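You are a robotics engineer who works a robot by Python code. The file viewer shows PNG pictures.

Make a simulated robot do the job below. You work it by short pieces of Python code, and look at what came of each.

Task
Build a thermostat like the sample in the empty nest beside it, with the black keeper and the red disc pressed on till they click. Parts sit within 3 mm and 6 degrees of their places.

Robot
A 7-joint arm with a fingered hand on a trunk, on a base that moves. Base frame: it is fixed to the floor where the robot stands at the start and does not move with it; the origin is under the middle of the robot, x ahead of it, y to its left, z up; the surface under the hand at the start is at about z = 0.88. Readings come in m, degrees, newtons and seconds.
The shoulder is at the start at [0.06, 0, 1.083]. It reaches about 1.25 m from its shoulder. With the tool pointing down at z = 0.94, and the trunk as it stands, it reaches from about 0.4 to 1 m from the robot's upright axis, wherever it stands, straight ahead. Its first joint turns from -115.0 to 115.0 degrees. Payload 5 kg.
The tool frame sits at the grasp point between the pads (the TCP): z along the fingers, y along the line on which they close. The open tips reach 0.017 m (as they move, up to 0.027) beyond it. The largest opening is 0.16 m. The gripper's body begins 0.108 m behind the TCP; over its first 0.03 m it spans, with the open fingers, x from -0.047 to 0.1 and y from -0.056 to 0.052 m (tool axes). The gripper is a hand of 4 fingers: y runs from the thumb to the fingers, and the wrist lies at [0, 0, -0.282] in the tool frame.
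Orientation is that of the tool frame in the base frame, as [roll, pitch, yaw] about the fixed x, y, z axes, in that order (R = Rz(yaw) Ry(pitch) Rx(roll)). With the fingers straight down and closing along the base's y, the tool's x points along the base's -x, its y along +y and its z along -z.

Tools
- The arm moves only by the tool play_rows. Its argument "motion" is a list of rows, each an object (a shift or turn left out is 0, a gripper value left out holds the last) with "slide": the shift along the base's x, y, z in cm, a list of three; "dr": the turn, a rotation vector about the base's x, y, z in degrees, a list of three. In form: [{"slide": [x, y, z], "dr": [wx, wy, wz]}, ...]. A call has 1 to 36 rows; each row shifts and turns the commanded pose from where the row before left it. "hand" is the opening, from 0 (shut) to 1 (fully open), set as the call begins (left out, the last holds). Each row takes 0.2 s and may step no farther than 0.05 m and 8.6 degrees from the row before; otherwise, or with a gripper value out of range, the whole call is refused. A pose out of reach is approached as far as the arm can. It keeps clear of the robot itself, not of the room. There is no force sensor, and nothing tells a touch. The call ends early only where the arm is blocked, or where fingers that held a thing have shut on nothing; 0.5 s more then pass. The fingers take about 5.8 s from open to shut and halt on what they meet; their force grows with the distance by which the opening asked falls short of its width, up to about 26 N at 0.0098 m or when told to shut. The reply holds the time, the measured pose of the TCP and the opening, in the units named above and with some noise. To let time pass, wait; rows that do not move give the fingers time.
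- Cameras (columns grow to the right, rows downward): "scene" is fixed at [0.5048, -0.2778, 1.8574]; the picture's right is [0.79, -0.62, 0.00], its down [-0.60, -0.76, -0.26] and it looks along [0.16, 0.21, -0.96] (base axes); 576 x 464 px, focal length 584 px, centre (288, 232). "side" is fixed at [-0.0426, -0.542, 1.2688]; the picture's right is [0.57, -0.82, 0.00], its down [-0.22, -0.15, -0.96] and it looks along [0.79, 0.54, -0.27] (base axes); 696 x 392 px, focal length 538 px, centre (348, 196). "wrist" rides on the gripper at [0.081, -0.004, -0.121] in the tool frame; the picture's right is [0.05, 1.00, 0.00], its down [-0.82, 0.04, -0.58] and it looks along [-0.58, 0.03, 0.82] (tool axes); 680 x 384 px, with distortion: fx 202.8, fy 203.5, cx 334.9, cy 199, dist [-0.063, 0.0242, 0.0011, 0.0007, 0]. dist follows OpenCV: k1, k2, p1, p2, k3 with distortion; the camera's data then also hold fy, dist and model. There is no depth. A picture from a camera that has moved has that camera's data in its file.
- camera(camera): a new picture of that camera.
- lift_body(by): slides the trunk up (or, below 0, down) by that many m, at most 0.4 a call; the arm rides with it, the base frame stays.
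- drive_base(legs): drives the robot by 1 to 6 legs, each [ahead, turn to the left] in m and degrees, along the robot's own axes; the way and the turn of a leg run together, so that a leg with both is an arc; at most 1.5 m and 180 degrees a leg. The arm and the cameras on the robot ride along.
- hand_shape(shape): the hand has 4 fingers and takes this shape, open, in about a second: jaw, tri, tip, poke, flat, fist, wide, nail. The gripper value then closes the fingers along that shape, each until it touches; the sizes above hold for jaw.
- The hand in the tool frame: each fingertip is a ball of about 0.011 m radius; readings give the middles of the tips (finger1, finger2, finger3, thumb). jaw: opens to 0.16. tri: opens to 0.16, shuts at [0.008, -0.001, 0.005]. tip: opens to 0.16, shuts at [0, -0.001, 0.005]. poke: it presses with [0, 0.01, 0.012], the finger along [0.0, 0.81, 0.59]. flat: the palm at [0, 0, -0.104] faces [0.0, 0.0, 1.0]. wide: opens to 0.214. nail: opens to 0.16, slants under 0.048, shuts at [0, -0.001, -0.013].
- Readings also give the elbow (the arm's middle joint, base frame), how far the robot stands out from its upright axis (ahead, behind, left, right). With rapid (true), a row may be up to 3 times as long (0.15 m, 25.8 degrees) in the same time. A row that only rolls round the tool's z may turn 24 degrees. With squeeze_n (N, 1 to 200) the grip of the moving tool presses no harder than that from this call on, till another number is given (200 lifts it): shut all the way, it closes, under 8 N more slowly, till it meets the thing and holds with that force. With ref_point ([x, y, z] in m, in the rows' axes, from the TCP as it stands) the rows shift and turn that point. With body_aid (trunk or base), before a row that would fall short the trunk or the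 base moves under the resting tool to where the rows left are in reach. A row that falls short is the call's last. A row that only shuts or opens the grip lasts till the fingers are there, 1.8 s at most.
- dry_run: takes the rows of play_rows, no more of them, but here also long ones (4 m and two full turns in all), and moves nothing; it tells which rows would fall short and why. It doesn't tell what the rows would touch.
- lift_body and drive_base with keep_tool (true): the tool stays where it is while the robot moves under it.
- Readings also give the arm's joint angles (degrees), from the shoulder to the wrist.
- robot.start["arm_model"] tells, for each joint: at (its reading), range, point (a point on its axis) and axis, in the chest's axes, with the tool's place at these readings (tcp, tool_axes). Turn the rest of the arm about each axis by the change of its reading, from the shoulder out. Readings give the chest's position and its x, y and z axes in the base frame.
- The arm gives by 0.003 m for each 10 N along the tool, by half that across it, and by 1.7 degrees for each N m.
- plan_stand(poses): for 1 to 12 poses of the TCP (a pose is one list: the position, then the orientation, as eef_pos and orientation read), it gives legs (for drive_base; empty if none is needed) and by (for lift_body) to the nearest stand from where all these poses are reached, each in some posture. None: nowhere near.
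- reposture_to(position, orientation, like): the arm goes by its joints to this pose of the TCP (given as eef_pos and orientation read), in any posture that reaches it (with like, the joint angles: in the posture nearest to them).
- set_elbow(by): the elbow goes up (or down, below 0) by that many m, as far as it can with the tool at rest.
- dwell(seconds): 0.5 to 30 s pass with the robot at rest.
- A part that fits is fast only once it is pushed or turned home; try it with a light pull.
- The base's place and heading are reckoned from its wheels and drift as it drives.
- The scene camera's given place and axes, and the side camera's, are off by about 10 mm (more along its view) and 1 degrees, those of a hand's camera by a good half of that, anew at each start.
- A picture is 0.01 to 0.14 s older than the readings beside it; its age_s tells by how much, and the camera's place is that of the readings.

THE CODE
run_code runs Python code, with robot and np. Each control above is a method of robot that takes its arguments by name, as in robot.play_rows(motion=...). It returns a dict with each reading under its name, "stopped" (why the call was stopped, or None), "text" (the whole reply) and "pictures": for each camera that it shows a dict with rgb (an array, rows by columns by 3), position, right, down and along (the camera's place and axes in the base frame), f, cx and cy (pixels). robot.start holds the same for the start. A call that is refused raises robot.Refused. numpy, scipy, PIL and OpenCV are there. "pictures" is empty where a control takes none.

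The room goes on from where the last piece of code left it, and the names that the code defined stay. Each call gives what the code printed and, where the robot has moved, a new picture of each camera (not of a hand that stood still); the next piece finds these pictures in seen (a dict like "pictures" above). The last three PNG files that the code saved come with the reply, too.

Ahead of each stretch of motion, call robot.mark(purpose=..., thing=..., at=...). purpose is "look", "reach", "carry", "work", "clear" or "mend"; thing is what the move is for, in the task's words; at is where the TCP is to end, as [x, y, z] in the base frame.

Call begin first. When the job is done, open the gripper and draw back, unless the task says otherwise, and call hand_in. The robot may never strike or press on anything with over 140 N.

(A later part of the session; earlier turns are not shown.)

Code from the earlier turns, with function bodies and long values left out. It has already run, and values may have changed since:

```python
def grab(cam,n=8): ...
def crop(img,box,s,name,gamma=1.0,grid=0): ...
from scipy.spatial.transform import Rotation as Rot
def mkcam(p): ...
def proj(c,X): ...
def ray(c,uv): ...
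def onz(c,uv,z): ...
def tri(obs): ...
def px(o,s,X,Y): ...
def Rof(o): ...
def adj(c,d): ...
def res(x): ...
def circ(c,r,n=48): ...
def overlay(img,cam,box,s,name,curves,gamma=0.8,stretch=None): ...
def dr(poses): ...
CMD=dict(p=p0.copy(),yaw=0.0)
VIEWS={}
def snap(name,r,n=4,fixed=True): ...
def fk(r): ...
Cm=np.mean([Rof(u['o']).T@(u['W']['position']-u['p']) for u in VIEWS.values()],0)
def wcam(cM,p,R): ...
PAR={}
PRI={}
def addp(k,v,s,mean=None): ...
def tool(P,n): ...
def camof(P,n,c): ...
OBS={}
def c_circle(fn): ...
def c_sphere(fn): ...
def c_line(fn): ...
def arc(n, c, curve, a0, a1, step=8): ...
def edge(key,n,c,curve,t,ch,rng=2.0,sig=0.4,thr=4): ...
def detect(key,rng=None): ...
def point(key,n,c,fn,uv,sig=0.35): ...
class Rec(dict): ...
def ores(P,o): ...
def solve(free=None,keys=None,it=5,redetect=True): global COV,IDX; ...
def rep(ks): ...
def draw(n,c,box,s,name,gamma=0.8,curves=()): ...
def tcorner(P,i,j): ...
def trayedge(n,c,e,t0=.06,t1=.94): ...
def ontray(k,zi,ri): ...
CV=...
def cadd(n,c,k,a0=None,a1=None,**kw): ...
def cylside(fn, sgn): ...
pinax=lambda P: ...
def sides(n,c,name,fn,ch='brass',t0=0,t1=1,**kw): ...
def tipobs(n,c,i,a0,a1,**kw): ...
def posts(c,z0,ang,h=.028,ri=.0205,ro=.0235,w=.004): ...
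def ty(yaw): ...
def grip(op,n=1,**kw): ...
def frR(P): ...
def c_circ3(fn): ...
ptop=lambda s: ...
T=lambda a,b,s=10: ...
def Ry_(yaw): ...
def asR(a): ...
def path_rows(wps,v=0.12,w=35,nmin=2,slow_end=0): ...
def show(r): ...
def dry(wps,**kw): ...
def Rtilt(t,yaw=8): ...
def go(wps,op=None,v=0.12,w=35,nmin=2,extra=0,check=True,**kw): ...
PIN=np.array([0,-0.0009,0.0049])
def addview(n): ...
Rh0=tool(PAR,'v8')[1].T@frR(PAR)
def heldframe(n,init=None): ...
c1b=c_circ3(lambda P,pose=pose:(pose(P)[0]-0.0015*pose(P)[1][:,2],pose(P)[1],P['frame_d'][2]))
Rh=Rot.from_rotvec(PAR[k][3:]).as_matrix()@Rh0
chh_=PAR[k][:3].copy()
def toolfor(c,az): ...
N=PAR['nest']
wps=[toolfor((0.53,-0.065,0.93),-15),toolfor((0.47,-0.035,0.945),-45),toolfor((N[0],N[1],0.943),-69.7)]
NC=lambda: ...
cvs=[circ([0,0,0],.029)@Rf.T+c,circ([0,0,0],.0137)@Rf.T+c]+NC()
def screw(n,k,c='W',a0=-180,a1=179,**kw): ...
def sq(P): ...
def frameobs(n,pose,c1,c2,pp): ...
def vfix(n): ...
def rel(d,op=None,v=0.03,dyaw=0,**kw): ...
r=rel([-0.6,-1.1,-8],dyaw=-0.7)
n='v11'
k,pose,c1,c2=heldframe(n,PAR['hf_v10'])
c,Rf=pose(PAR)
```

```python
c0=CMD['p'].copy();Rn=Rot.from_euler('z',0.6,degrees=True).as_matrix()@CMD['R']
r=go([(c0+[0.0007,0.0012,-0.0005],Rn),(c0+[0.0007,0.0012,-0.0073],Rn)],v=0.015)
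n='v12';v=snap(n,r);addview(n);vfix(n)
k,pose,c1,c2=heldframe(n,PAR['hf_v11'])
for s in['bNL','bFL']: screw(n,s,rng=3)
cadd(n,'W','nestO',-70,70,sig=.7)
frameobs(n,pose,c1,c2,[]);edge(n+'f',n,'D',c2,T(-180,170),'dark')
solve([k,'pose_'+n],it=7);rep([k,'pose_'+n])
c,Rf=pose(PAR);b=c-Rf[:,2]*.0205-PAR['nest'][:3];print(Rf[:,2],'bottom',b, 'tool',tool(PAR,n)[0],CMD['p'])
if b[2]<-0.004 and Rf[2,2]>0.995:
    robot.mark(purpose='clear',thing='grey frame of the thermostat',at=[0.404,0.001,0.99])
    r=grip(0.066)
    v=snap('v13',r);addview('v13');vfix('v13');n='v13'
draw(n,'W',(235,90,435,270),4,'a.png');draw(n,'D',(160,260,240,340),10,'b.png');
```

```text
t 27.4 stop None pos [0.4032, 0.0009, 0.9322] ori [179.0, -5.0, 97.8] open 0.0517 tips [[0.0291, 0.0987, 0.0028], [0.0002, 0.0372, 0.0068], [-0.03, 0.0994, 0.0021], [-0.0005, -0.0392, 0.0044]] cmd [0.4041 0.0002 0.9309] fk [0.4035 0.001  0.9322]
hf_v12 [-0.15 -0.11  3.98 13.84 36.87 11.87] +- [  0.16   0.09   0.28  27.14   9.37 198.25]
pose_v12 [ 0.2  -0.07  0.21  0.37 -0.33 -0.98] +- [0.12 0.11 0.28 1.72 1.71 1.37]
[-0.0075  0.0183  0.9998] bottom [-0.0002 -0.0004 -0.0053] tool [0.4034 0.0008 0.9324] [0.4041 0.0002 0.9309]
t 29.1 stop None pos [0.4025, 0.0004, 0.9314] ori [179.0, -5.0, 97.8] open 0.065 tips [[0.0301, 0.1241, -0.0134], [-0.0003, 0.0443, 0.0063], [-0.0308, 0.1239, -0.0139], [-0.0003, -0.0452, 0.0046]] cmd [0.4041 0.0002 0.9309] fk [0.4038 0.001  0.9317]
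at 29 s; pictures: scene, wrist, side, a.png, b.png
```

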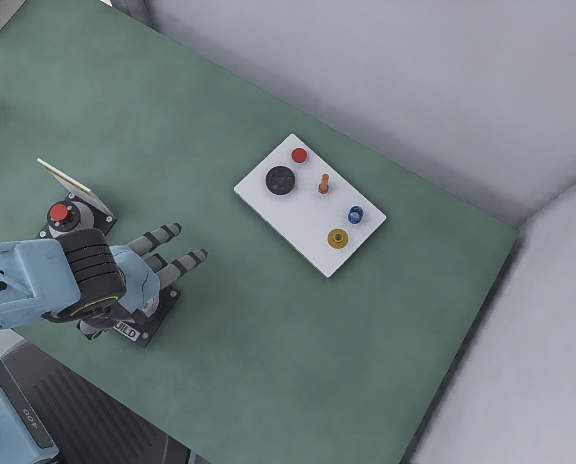

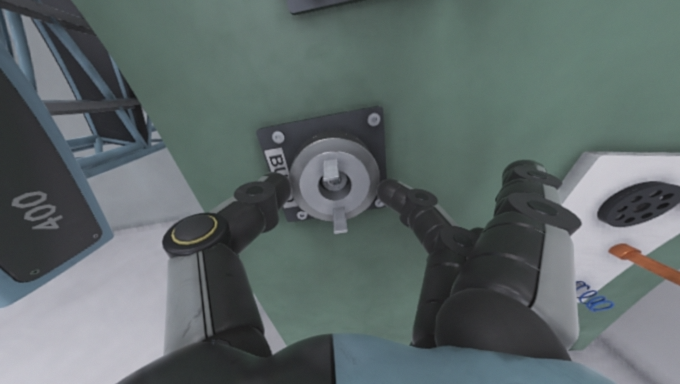

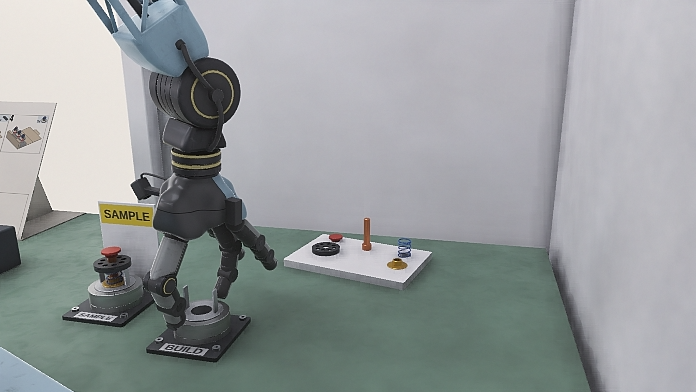

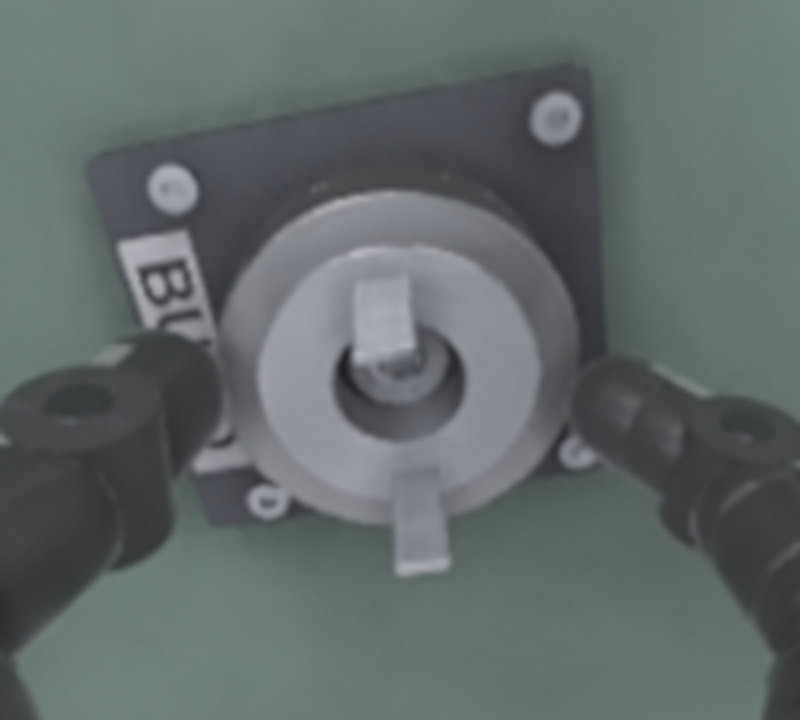

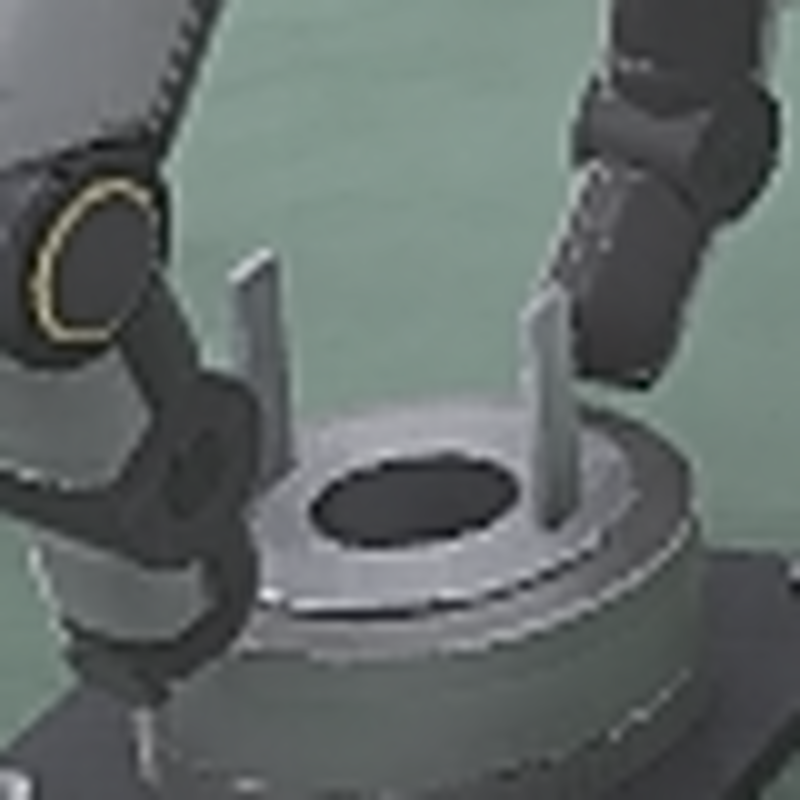

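```python
n='v13'
addp('fs',[*PAR['nest'][:2],.9152,np.radians(-69.7)],[.003,.003,.003,.2])
CV['fsH']=(c_circle(lambda P:(*P['fs'][:3],P['frame_d'][1])),'dark',-180,179)
CV['fsO']=(c_circle(lambda P:(*P['fs'][:3],P['frame_d'][2])),'light',100,260)
pt_=lambda s:(lambda P:P['fs'][:3]+np.array([s*P['post'][0]*np.cos(P['fs'][3]),s*P['post'][0]*np.sin(P['fs'][3]),P['post'][1]]))
for s in['bNL','bFL']: screw(n,s,rng=3)
point(n+'bNR',n,'W',lambda P:np.r_[P['bNR'],P['zs']],px((235,90),4,268,501),.5)
cadd(n,'W','nestO',-70,70,sig=.7);cadd(n,'W','fsH',60,300);cadd(n,'D','fsH')
for c_,s,uv in[('W',-1,px((235,90),4,386,353)),('W',1,px((235,90),4,422,568)),('D',-1,px((160,260),10,252,265)),('D',1,px((160,260),10,546,298))]: point(n+c_+str(s),n,c_,pt_(s),uv,.4)
solve(it=6);rep(['fs','nest','pose_v13','pin','W']);print(np.degrees(PAR['fs'][3]))
cS=camof(PAR,n,'S');print('wall',onz(cS,(200,57),.881),onz(cS,(520,230),.881))
OFF=np.array([-0.0005,0.0006,0.0006])  # settled pose minus command
CMD['p']=CMD['p']+OFF
tg=np.r_[PAR['pin'],0.945]-Ry_(-25)@PIN
robot.mark(purpose='reach',thing='copper pin of the thermostat',at=[float(a) for a in tg])
r=go([(CMD['p']+[0,0,0.055],CMD['R']),((0.46,-0.005,1.005),-72),((0.73,-0.031,1.0),-28),(tg+[0,0,0.028],-25)],op=0.024,v=0.16,extra=1)
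def newview(n,r):
    v=snap(n,r);addview(n);vfix(n);return v
n='v14';v=newview(n,r)
cadd(n,'W','pinB',rng=3);cadd(n,'W','pinT',rng=3);sides(n,'W','pinS',pinax,rng=3)
for k in['keepT','keepB']: cadd(n,'W',k,rng=3)
solve(['pose_'+n],it=6);print(tool(PAR,n)[0]-CMD['p'],r['joint angles'])
draw(n,'W',(205,60,485,270),4,'a.png');
```

```text
fs [  403.79     0.33   916.39 -1237.14] +- [0.34 0.38 0.49 8.64]
nest [403.61   0.66 913.25  38.11  19.7 ] +- [0.32 0.35 0.49 0.11 0.16]
pose_v13 [ 0.57  0.15  0.34  0.27 -0.02 -0.09] +- [0.28 0.29 0.36 1.69 1.67 1.44]
pin [771.1  -35.12] +- [0.44 0.35]
W [-1.32  2.15 -7.98 -0.52 -8.86 -2.56] +- [0.3  0.27 0.38 1.24 1.18 1.27]
-70.88296372740896
wall [0.7579 0.3219 0.881 ] [ 0.998  -0.3028  0.881 ]
t 33.1 stop None pos [0.7714, -0.0349, 0.9787] ori [179.8, 0.2, 155.1] open 0.0224 tips [[0.0304, 0.1251, -0.015], [0.0003, 0.0217, 0.0073], [-0.0297, 0.1241, -0.0147], [0.0002, -0.025, 0.0045]] cmd [ 0.7715 -0.0343  0.9779] fk [ 0.7709 -0.0347  0.9769]
[ 0.     -0.0008 -0.0004] [-10.8, 33.1, -19.4, 91.1, 12.5, 57.8, -77.4]
at 33 s; pictures: scene, wrist, side, a.png
```

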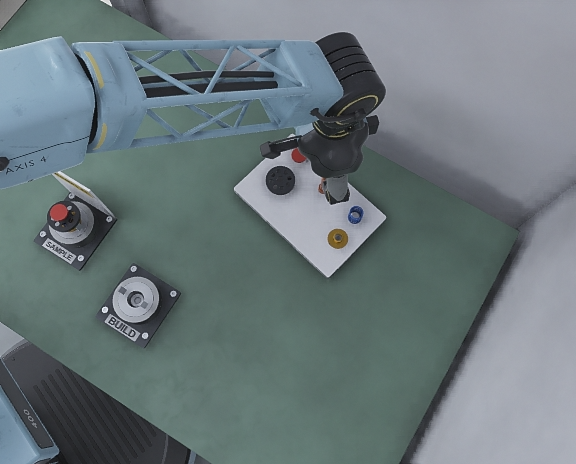

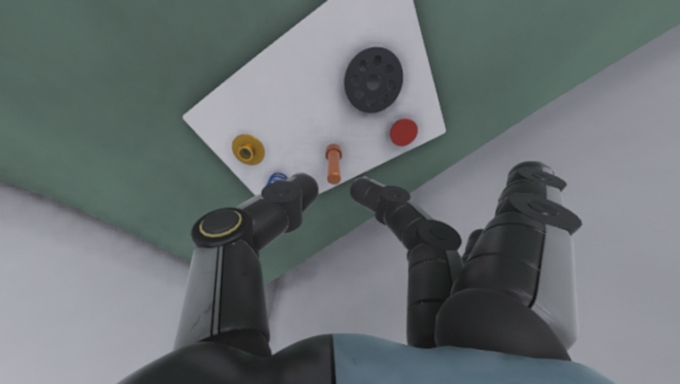

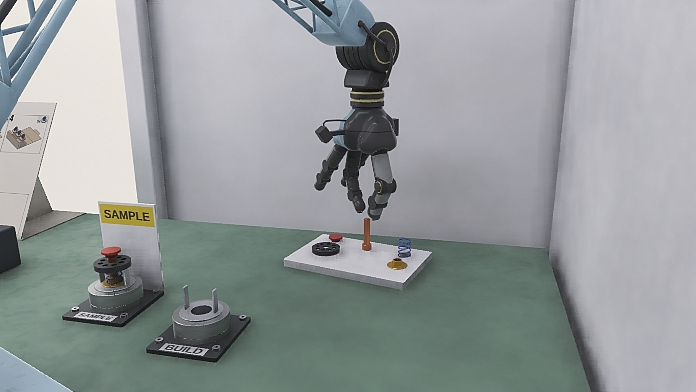

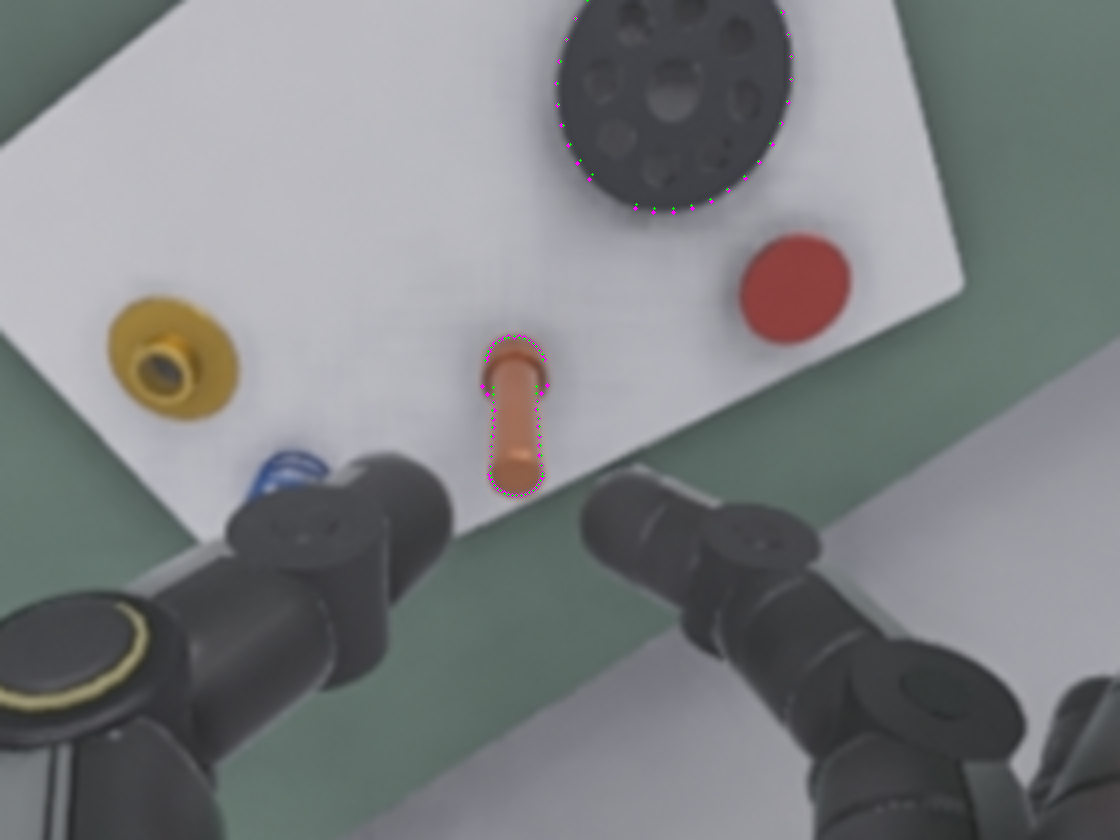

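```python
for k in['redT','redB','valveF']: cadd(n,'W',k)
trayedge(n,'W','N',.06,.6);trayedge(n,'W','R',.06,.6);trayedge(n,'W','L',.3,.94);trayedge(n,'W','F',.7,.94)
cadd(n,'S','fsH');cadd(n,'D','fsH')
tipobs(n,'W',1,120,240);tipobs(n,'W',3,-60,30)
solve(it=6);rep(['fs','nest','pin','valve','keep','red','tray','W','pin_d','keep_d','red_d','valve_d','tipr']);print(tool(PAR,n)[0]-CMD['p'])
tg=np.r_[PAR['pin'],0.945]-Ry_(-25)@PIN
r=go([(tg+[0,0.0004,0],-25)],v=0.05)
n='v15';v=newview(n,r)
def trayloc(n,ks,rng=3):
    for k in ks: cadd(n,'W',k,rng=rng)
trayloc(n,['pinB','pinT','keepT','keepB','redT','redB']);sides(n,'W','pinS',pinax,rng=3,t0=.2);cadd(n,'W','valveF',-100,60)
solve(['pose_'+n],it=6);p,R=tool(PAR,n);print(p-CMD['p'],'pin in tool',R.T@(np.r_[PAR['pin'],0.945]-p))
draw(n,'W',(255,110,415,250),6,'a.png',curves=list(p+v['tips']@R.T));
```

```text
fs [  403.73     0.29   916.44 -1237.11] +- [0.32 0.36 0.46 8.61]
nest [403.54   0.64 913.33  38.12  19.73] +- [0.31 0.34 0.47 0.11 0.16]
pin [771.13 -35.2 ] +- [0.38 0.32]
valve [ 734.11 -120.87] +- [0.42 0.35]
keep [721.2   23.36] +- [0.33 0.29]
red [775.77  39.36] +- [0.39 0.34]
tray [736.66 -39.84 893.13 133.79  75.2  115.3 ] +- [0.37 0.32 0.4  1.8  0.13 0.16]
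W [-1.35  2.16 -8.06 -0.48 -8.59 -2.35] +- [0.28 0.24 0.36 1.07 1.09 1.17]
pin_d [60.19  5.51  8.03  8.  ] +- [0.15 0.03 0.09 2.  ]
keep_d [ 8.13 25.87] +- [0.22 0.07]
red_d [ 9.56 13.37  7.6 ] +- [0.27 0.1  0.35]
valve_d [ 0.89 17.54 11.3   6.  ] +- [0.16 0.06 2.   2.  ]
tipr [ 9.81 12.14] +- [0.19 0.23]
[-0.     -0.0008 -0.0003]
t 34.4 stop None pos [0.7703, -0.0335, 0.9498] ori [179.9, 0.2, 155.1] open 0.0224 tips [[0.0304, 0.1251, -0.015], [0.0003, 0.0217, 0.0073], [-0.0297, 0.1241, -0.0147], [0.0002, -0.025, 0.0045]] cmd [ 0.7715 -0.034   0.9499] fk [ 0.7713 -0.0341  0.9493]
[ 0.0004 -0.0004  0.0005] pin in tool [ 0.0004 -0.0011  0.0054]
at 34 s; pictures: scene, wrist, side, a.png
```

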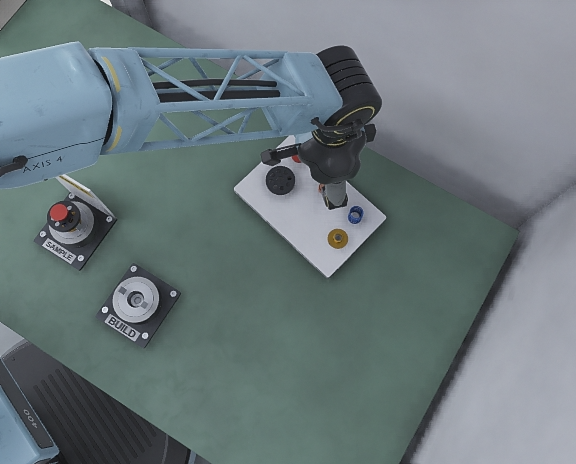

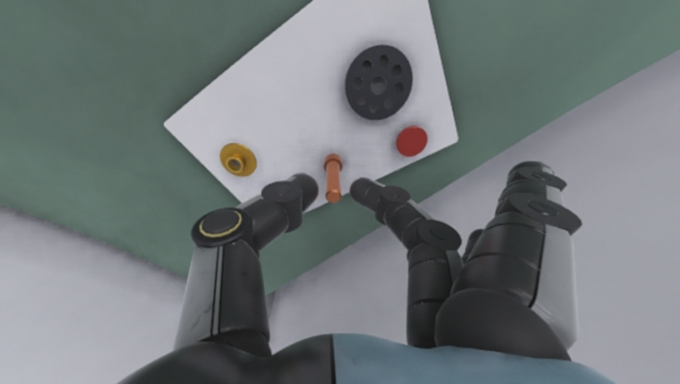

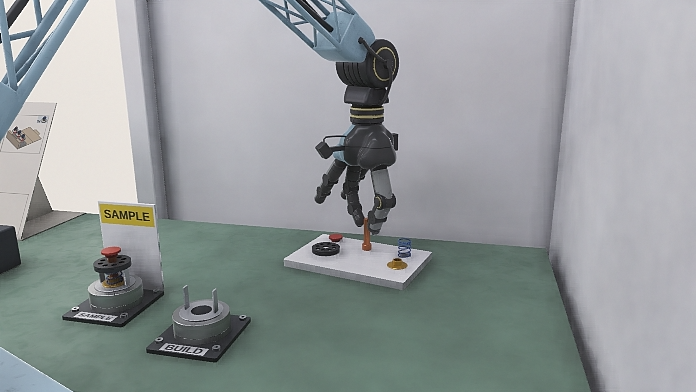

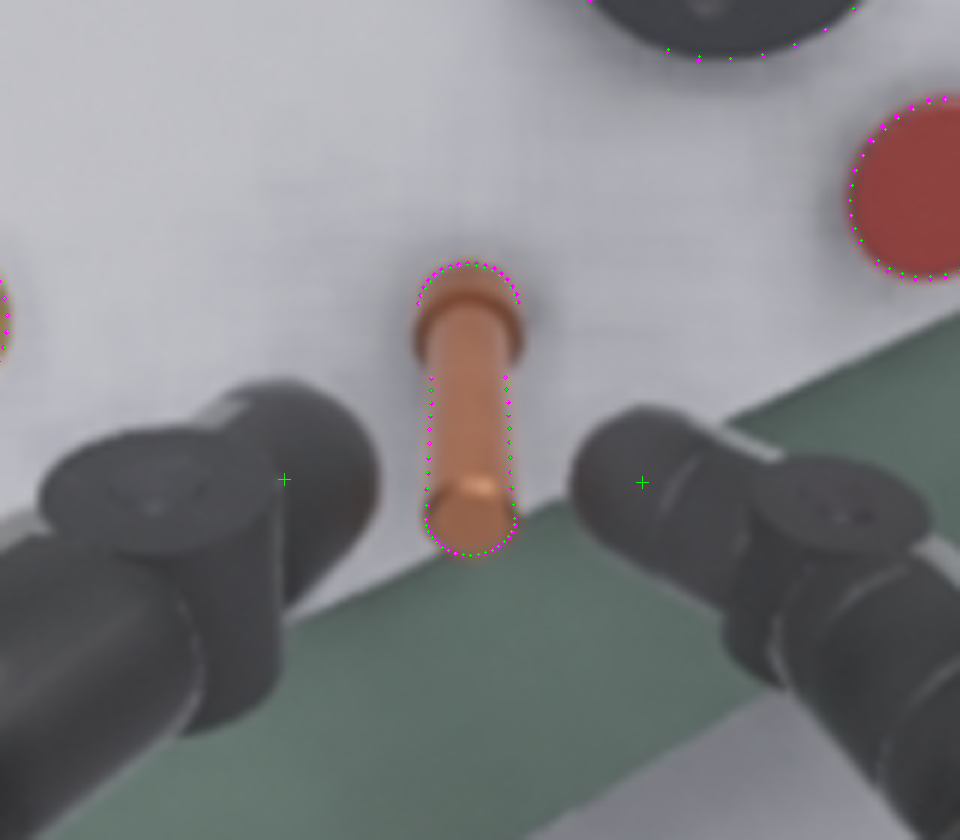

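```python
r=grip(0.0,squeeze_n=5)
n='v16';v=newview(n,r)
trayloc(n,['keepT','keepB','redT','redB']);cadd(n,'W','valveF',-100,60)
solve(['pose_'+n],it=6);p,R=tool(PAR,n)
zt=PAR['tray'][2]
cv=[circ(np.r_[PAR['pin'],zt],.008),circ(np.r_[PAR['pin'],zt+.0602],.0055)]+list(p+v['tips']@R.T)
draw(n,'W',(255,110,415,250),6,'a.png',curves=cv);draw(n,'D',(330,180,410,265),10,'b.png',curves=cv);
```

```text
t 35.7 stop None pos [0.7704, -0.0336, 0.9497] ori [179.8, 0.2, 155.1] open 0.007 tips [[0.0299, 0.1176, -0.0079], [0.0, 0.0136, 0.0055], [-0.0304, 0.1166, -0.0083], [0.0, -0.0158, 0.0043]] cmd [ 0.7715 -0.034   0.9499] fk [ 0.7713 -0.0341  0.9493]
at 36 s; pictures: scene, wrist, side, a.png, b.png
```

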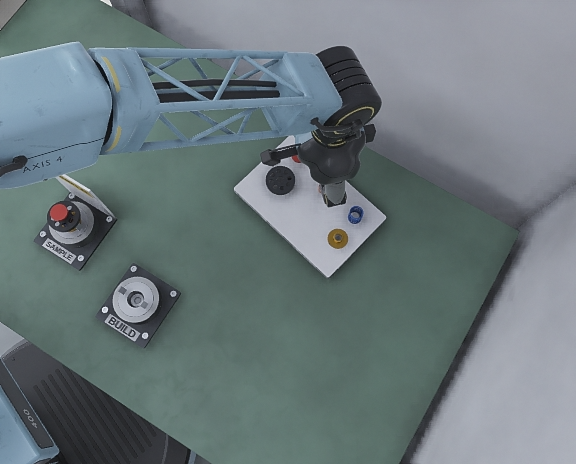

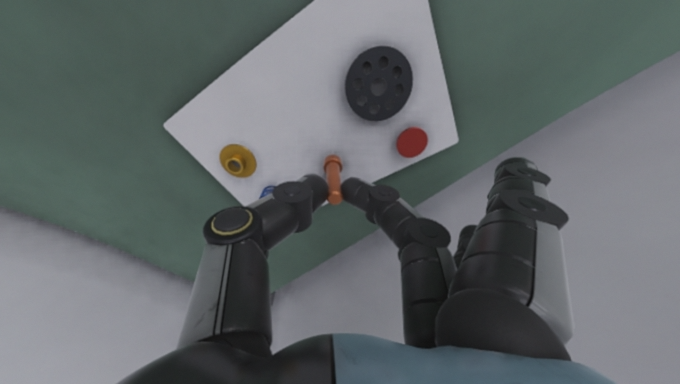

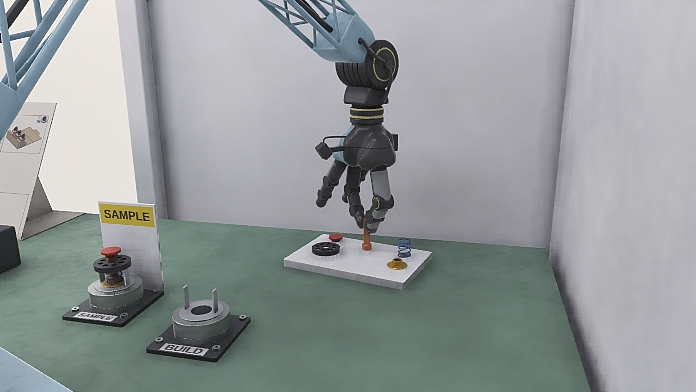

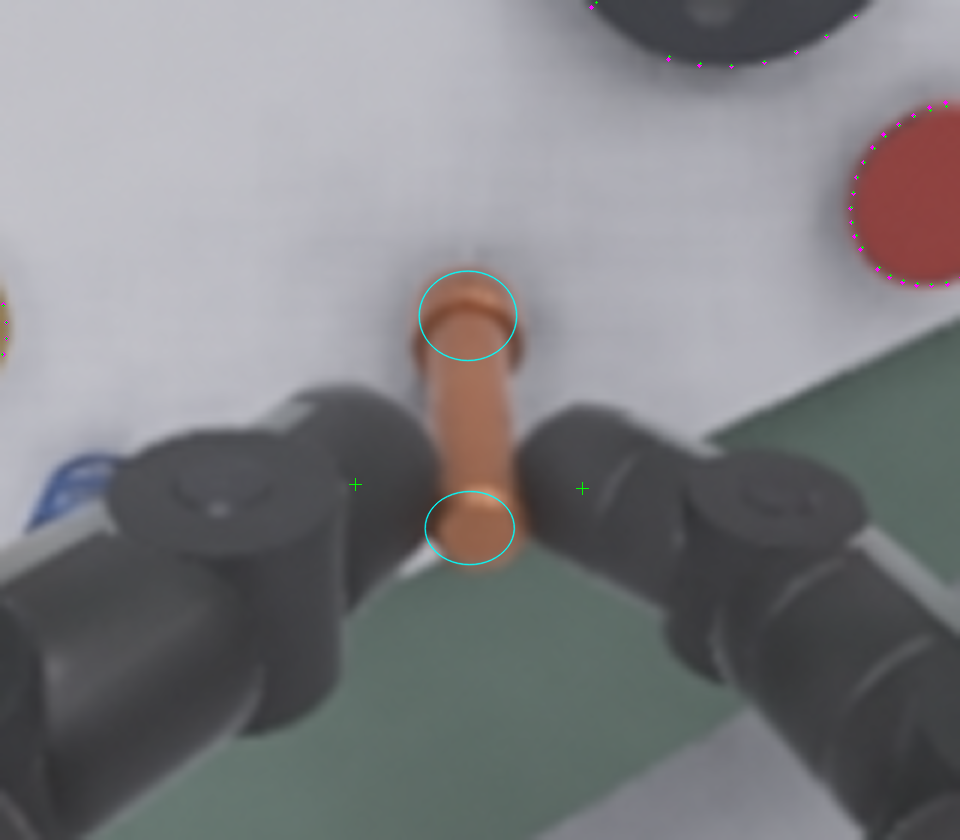

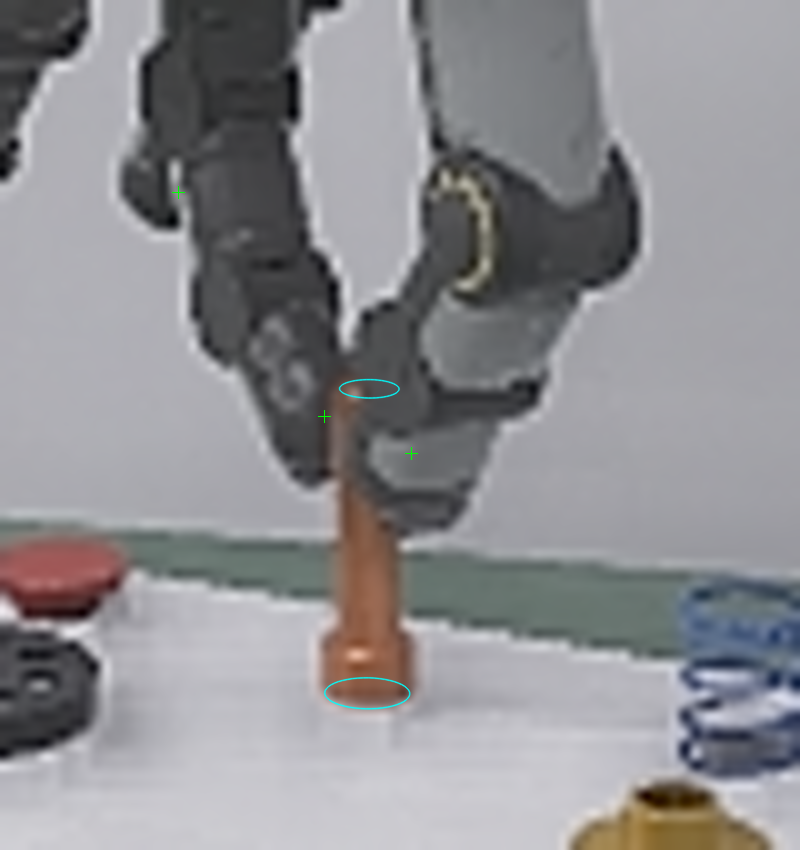

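```python
robot.mark(purpose='carry',thing='copper pin of the thermostat',at=[0.404,0.001,0.963])
r=rel([0,0,30],v=0.04)
n='v17';v=newview(n,r)
trayloc(n,['keepT','keepB','redT','redB','valveF'])
solve(['pose_'+n],it=6);p,R=tool(PAR,n)
draw(n,'W',(275,110,395,230),8,'a.png');draw(n,'D',(330,170,410,265),10,'b.png');
```

```text
t 37.4 stop None pos [0.7726, -0.0353, 0.9786] ori [179.8, 0.2, 155.1] open 0.0061 tips [[0.0308, 0.1016, 0.0016], [-0.0003, 0.015, 0.007], [-0.0298, 0.1014, 0.0024], [0.0, -0.0158, 0.0043]] cmd [ 0.7715 -0.034   0.9799] fk [ 0.7724 -0.0344  0.9785]
at 37 s; pictures: scene, wrist, side, a.png, b.png
```

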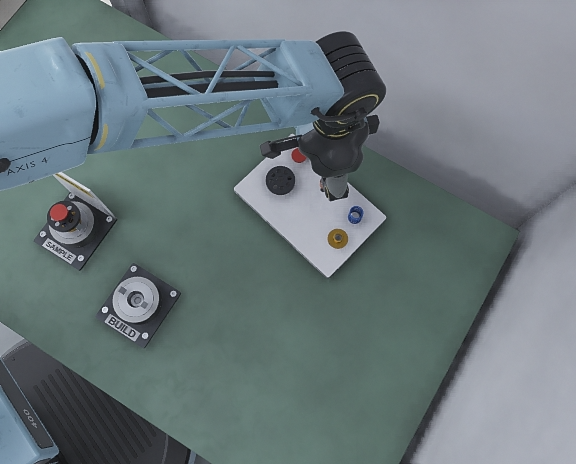

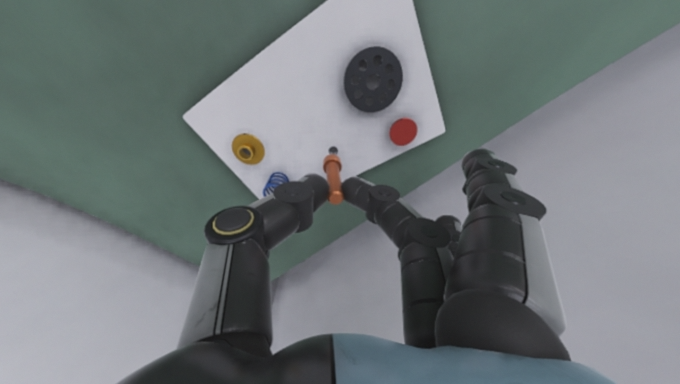

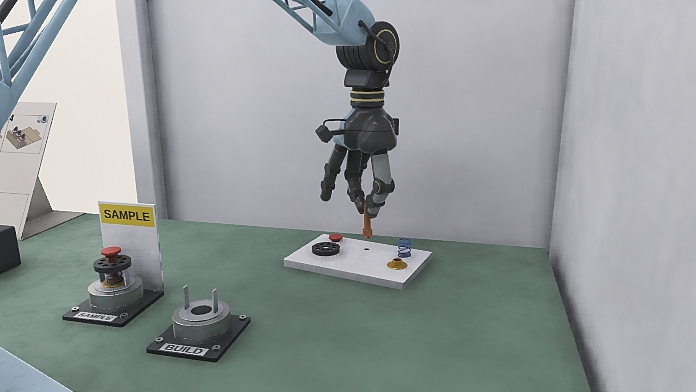

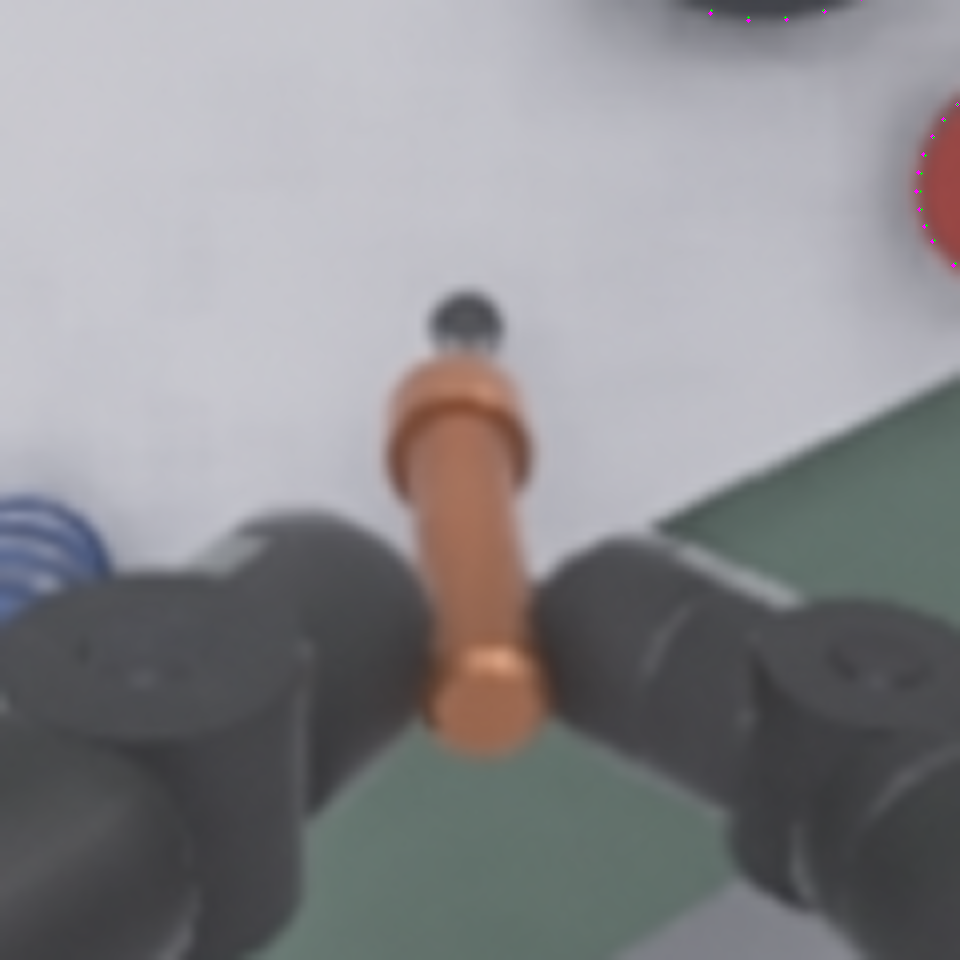

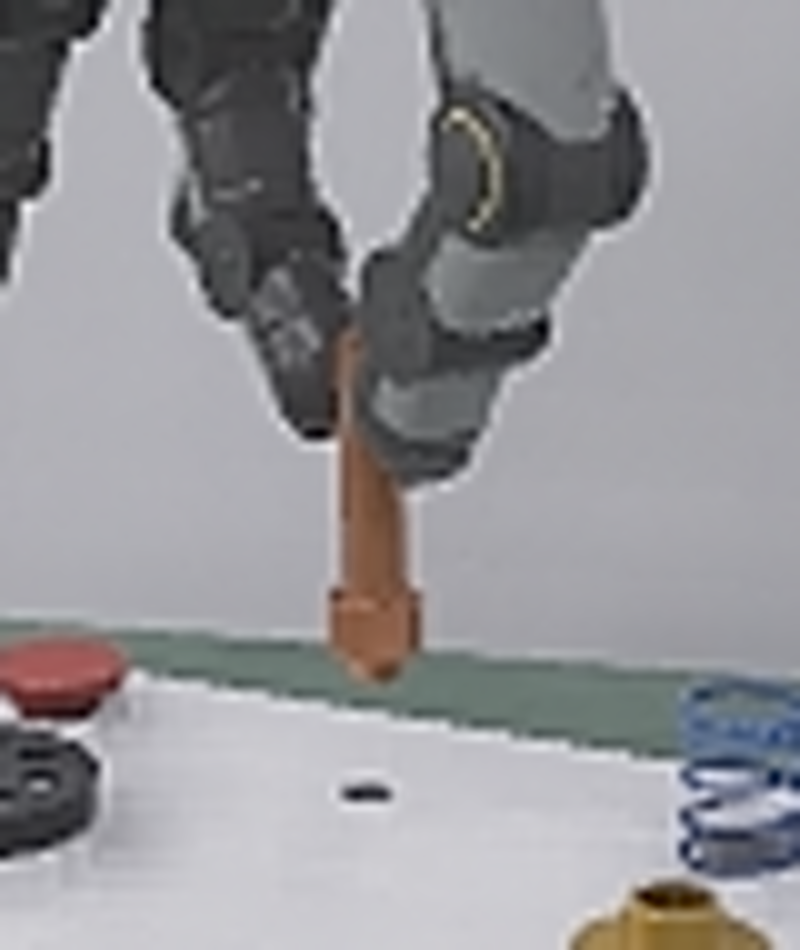

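```python
Rflip=np.diag([-1.,1,-1])
def held(n,name,init,sig=(.004,.004,.002,.1,.1)):
    k=name+'_'+n; addp(k,init,sig)
    def pose(P):
        p,R=tool(P,n); return p+R@P[k][:3],R@Rot.from_rotvec(np.r_[P[k][3:5],0]).as_matrix()@Rflip
    return k,pose
def hc(pose,z,r):
    def fn(P):
        c,R=pose(P); return c+R[:,2]*(z(P) if callable(z) else z),R,(r(P) if callable(r) else r)
    return c_circ3(fn)
def harc(n,c,pose,a0,a1,s=10):
    ce,R=pose(PAR);d=R.T@(camof(PAR,n,c)['C']-ce);return np.arctan2(d[1],d[0])+T(a0,a1,s)
def hax(pose,z0,z1,r):
    def fn(P):
        c,R=pose(P); return c+R[:,2]*z0,c+R[:,2]*z1,(r(P) if callable(r) else r)
    return fn
def pinobs(n,pose,dz1=0.028,dcollar=True):
    # origin: collar's underside
    edge(n+'hpT',n,'W',hc(pose,.0602,.0055),harc(n,'W',pose,110,250),'brass',rng=3)
    edge(n+'hpB',n,'W',hc(pose,.0003,.00803),harc(n,'W',pose,-80,80),'brass',rng=3)
    sides(n,'W','hpS',hax(pose,.021,.036,.0055),rng=3)
    edge(n+'hpT2',n,'W',hc(pose,.0595,.0055),np.r_[harc(n,'W',pose,70,110),harc(n,'W',pose,250,290)],'brass',rng=3)
    sides(n,'D','hpS',hax(pose,.014,dz1,.0055),rng=2.5,ch='red')
    if dcollar: sides(n,'D','hpC',hax(pose,.002,.009,.0083),rng=2.5,ch='red')
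k,pose=held(n,'hp',[0.0003,-0.002,0.0565,0,0],sig=(.004,.004,.0004,.1,.1))
pinobs(n,pose);solve([k],it=7);rep([k]);c,Rp=pose(PAR);print(c,Rp[:,2])
cv=[circ([0,0,z],rr)@Rp.T+c for z,rr in((0,.008),(.0105,.008),(-.007,.004))]
draw(n,'W',(275,110,395,230),6,'a.png');draw(n,'D',(345,200,390,250),14,'b.png',curves=cv);
def toolfor2(k,c,yaw):
    Rh=Rot.from_rotvec(np.r_[PAR[k][3:5],0]).as_matrix()@Rflip
    Rt=Rot.from_euler('z',yaw,degrees=True).as_matrix()@Rh.T; return np.array(c)-Rt@PAR[k][:3],Rt
F=PAR['fs']
r=go([toolfor2(k,(0.74,-0.033,0.942),-25),toolfor2(k,(0.45,0.0,0.942),-25),toolfor2(k,(F[0],F[1],0.934),-25)],v=0.13,extra=1)
kp=k;n='v18';v=newview(n,r)
def nestloc(n,scr,arcs=((-70,70),)):
    for s in scr: screw(n,s,rng=3)
    for a in arcs: cadd(n,'W','nestO',*a,sig=.7,rng=3)
    solve(['pose_'+n],it=6)
nestloc(n,['bNL','bNR','bFL'])
k,pose=held(n,'hp',PAR[kp],sig=(.004,.004,.0006,.1,.1));pinobs(n,pose);solve([k,'pose_'+n],it=7);rep([k]);c,Rp=pose(PAR)
print('stub tip',c-.007*Rp[:,2]-F[:3],Rp[:,2],'tool-cmd',tool(PAR,n)[0]-CMD['p'],r['joint angles'])
cv=[circ([0,0,z],rr)@Rp.T+c for z,rr in((-.007,.004),)]
a=draw(n,'W',(255,90,415,230),5,'a.png');draw(n,'D',(160,240,240,330),10,'c.png',curves=cv);
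```

```text
hp_v17 [ 0.52 -2.31 56.63 51.69 24.53] +- [0.14 0.12 0.3  3.53 4.28]
[ 0.7707 -0.0366  0.9214] [0.0396 0.0355 0.9986]
t 41.4 stop None pos [0.4022, -0.0008, 0.9903] ori [176.9, 1.7, 155.1] open 0.0058 tips [[0.0308, 0.1016, 0.0016], [-0.0003, 0.015, 0.007], [-0.0298, 0.1014, 0.0024], [0.0, -0.0158, 0.0043]] cmd [0.4027 0.0001 0.9907] fk [ 0.4031 -0.0015  0.9912]
hp_v18 [ 0.48 -2.82 56.95 65.32 27.85] +- [0.15 0.13 0.35 2.98 4.51]
stub tip [ 0.0003 -0.0018  0.01  ] [0.0031 0.01   0.9999] tool-cmd [ 0.0001 -0.0013 -0.0002] [-16.5, -8.1, -17.4, 143.4, -0.2, 41.5, -65.7]
at 41 s; pictures: scene, wrist, side, b.png, a.png, c.png
```

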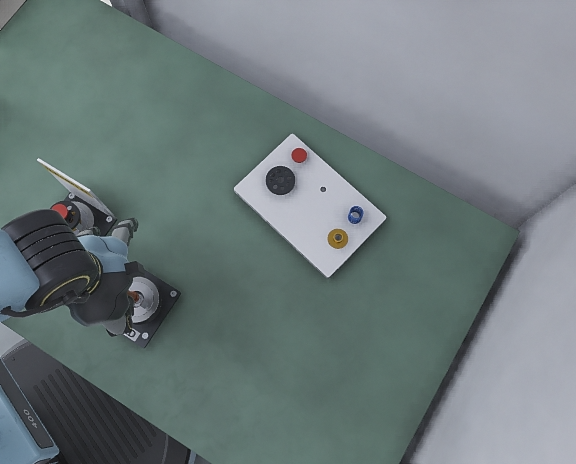

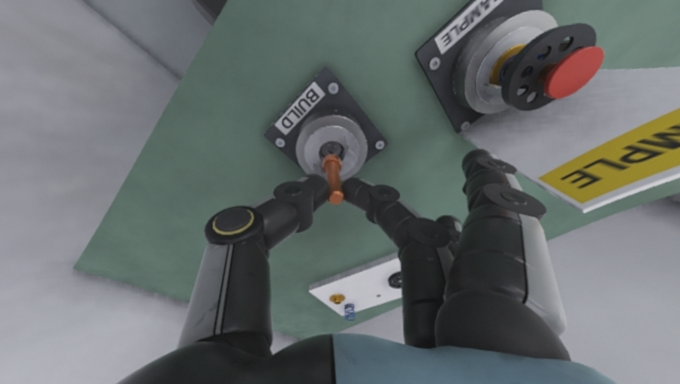

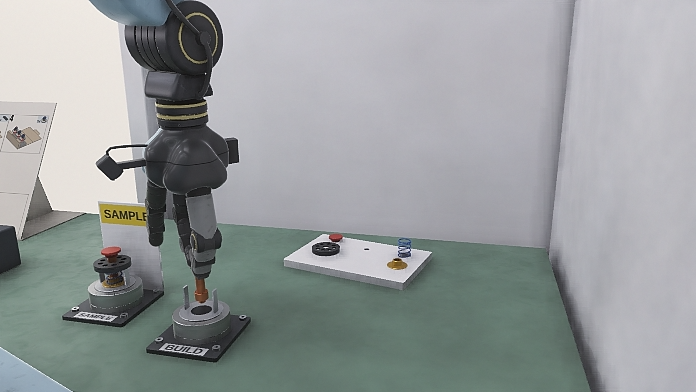

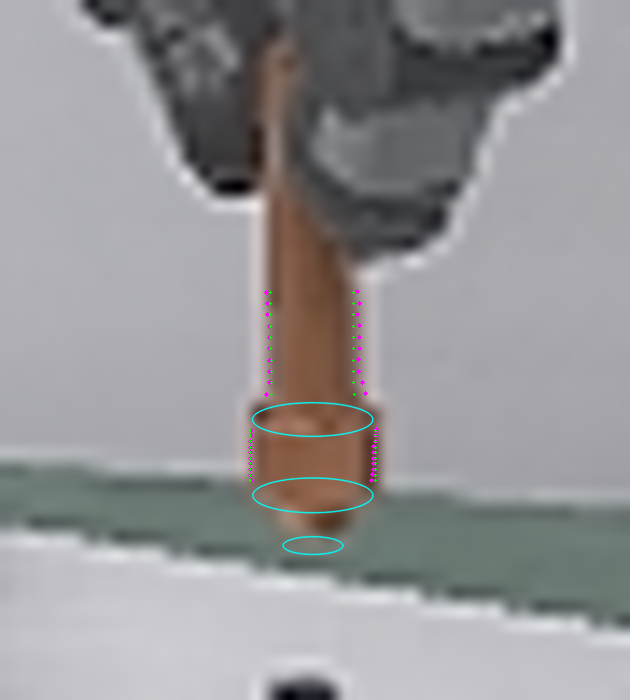

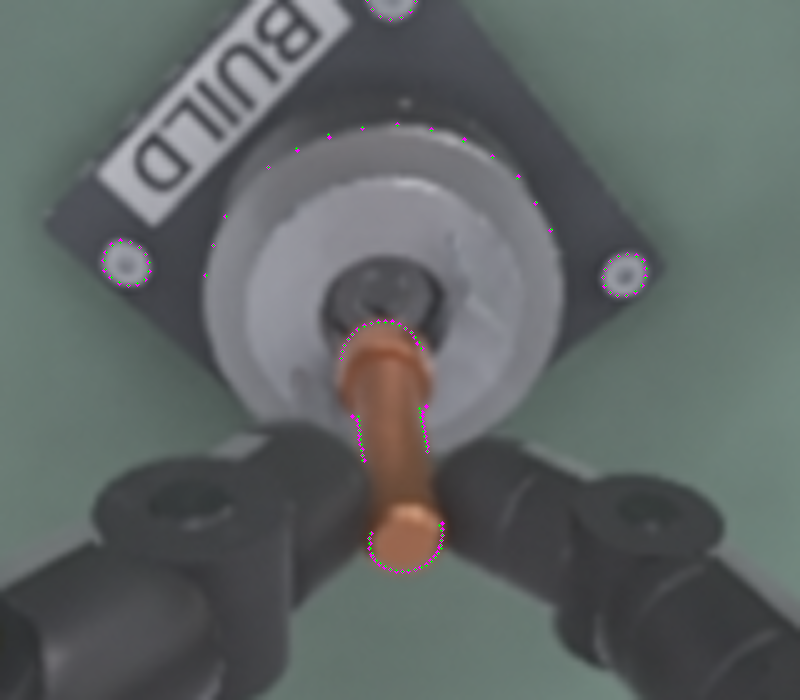

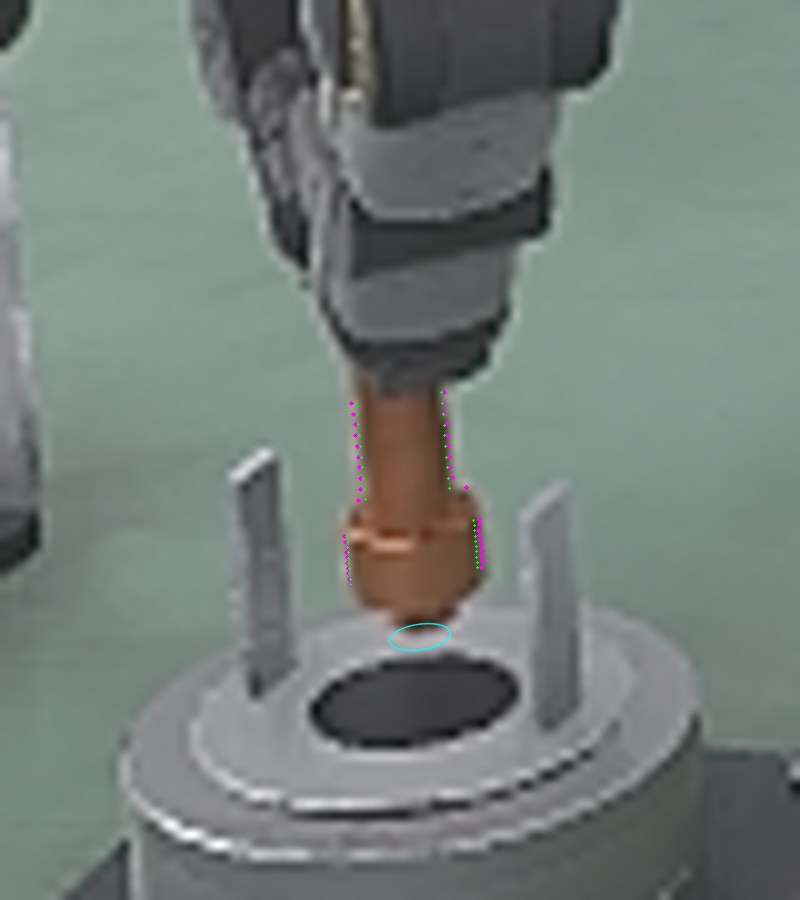

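```python
addp('boss',[.0095,.0105,.0055],.003)
cb=c_circle(lambda P:(*P['frame'],P['tray'][2]+P['frame_d'][0]-P['boss'][0],P['boss'][1]));cbi=c_circle(lambda P:(*P['frame'],P['tray'][2]+P['frame_d'][0]-P['boss'][0],P['boss'][2]))
PAR['boss'][0]=.012
edge('bossO','v3','W',cb,arc('v3','W',cb,80,280),'light');edge('bossI','v3','W',cbi,arc('v3','W',cbi,-100,100),'dark',thr=2)
addp('sk',[.391,.178,.952],.003);addp('sr',[.391,.178,.9697],.003)
CV['skT']=(c_circle(lambda P:(*P['sk'],P['keep_d'][1])),'dark',100,260);CV['skB']=(c_circle(lambda P:(*P['sk'][:2],P['sk'][2]-P['keep_d'][0]+.0003,P['keep_d'][1])),'dark',-75,75)
CV['srT']=(c_circle(lambda P:(*P['sr'],P['red_d'][1])),'red',95,265);CV['srB']=(c_circle(lambda P:(*P['sr'][:2],P['sr'][2]-P['red_d'][0]+P['red_d'][2],P['red_d'][1])),'red',-80,80)
for nn,c_ in(('v18','W'),('v0','S'),('v0','D')):
    for k_ in['skT','skB','srT','srB']:
        if c_=='D' and k_=='srB': continue
        cadd(nn,c_,k_,rng=3 if c_=='W' else 1.5)
screw('v18','sNR',rng=3);cadd('v18','W','fsH',-100,100)
solve(it=7);rep(['boss','sk','sr','fs','nest','hp_v18','W','keep_d','red_d'])
c,Rp=pose(PAR);F=PAR['fs'];print('stub tip',c-.0045*Rp[:,2]-F[:3],Rp[:,2],'tool-cmd',tool(PAR,n)[0]-CMD['p'])
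draw('v3','W',(310,150,360,195),14,'a.png');draw('v18','W',(440,0,620,125),7,'b.png',gamma=.6);
```

```text
boss [11.48 10.65  5.91] +- [0.49 0.18 0.13]
sk [390.95 177.29 951.86] +- [0.34 0.4  0.43]
sr [390.96 177.48 970.07] +- [0.35 0.42 0.43]
fs [  403.76     0.32   916.81 -1236.97] +- [0.29 0.31 0.38 8.58]
nest [403.56   0.66 913.69  38.07  19.68] +- [0.28 0.3  0.39 0.09 0.16]
hp_v18 [ 0.54 -2.72 56.81 65.41 27.9 ] +- [0.24 0.25 0.4  3.11 4.69]
W [-1.27  2.2  -8.14 -0.45 -8.84 -2.26] +- [0.26 0.22 0.3  0.97 0.96 1.02]
keep_d [ 8.04 26.  ] +- [0.17 0.05]
red_d [ 9.31 13.64  7.82] +- [0.25 0.06 0.28]
stub tip [ 0.0003 -0.0018  0.0123] [0.0034 0.0111 0.9999] tool-cmd [ 0.0002 -0.0013 -0.0002]
at 41 s; pictures: a.png, b.png
```

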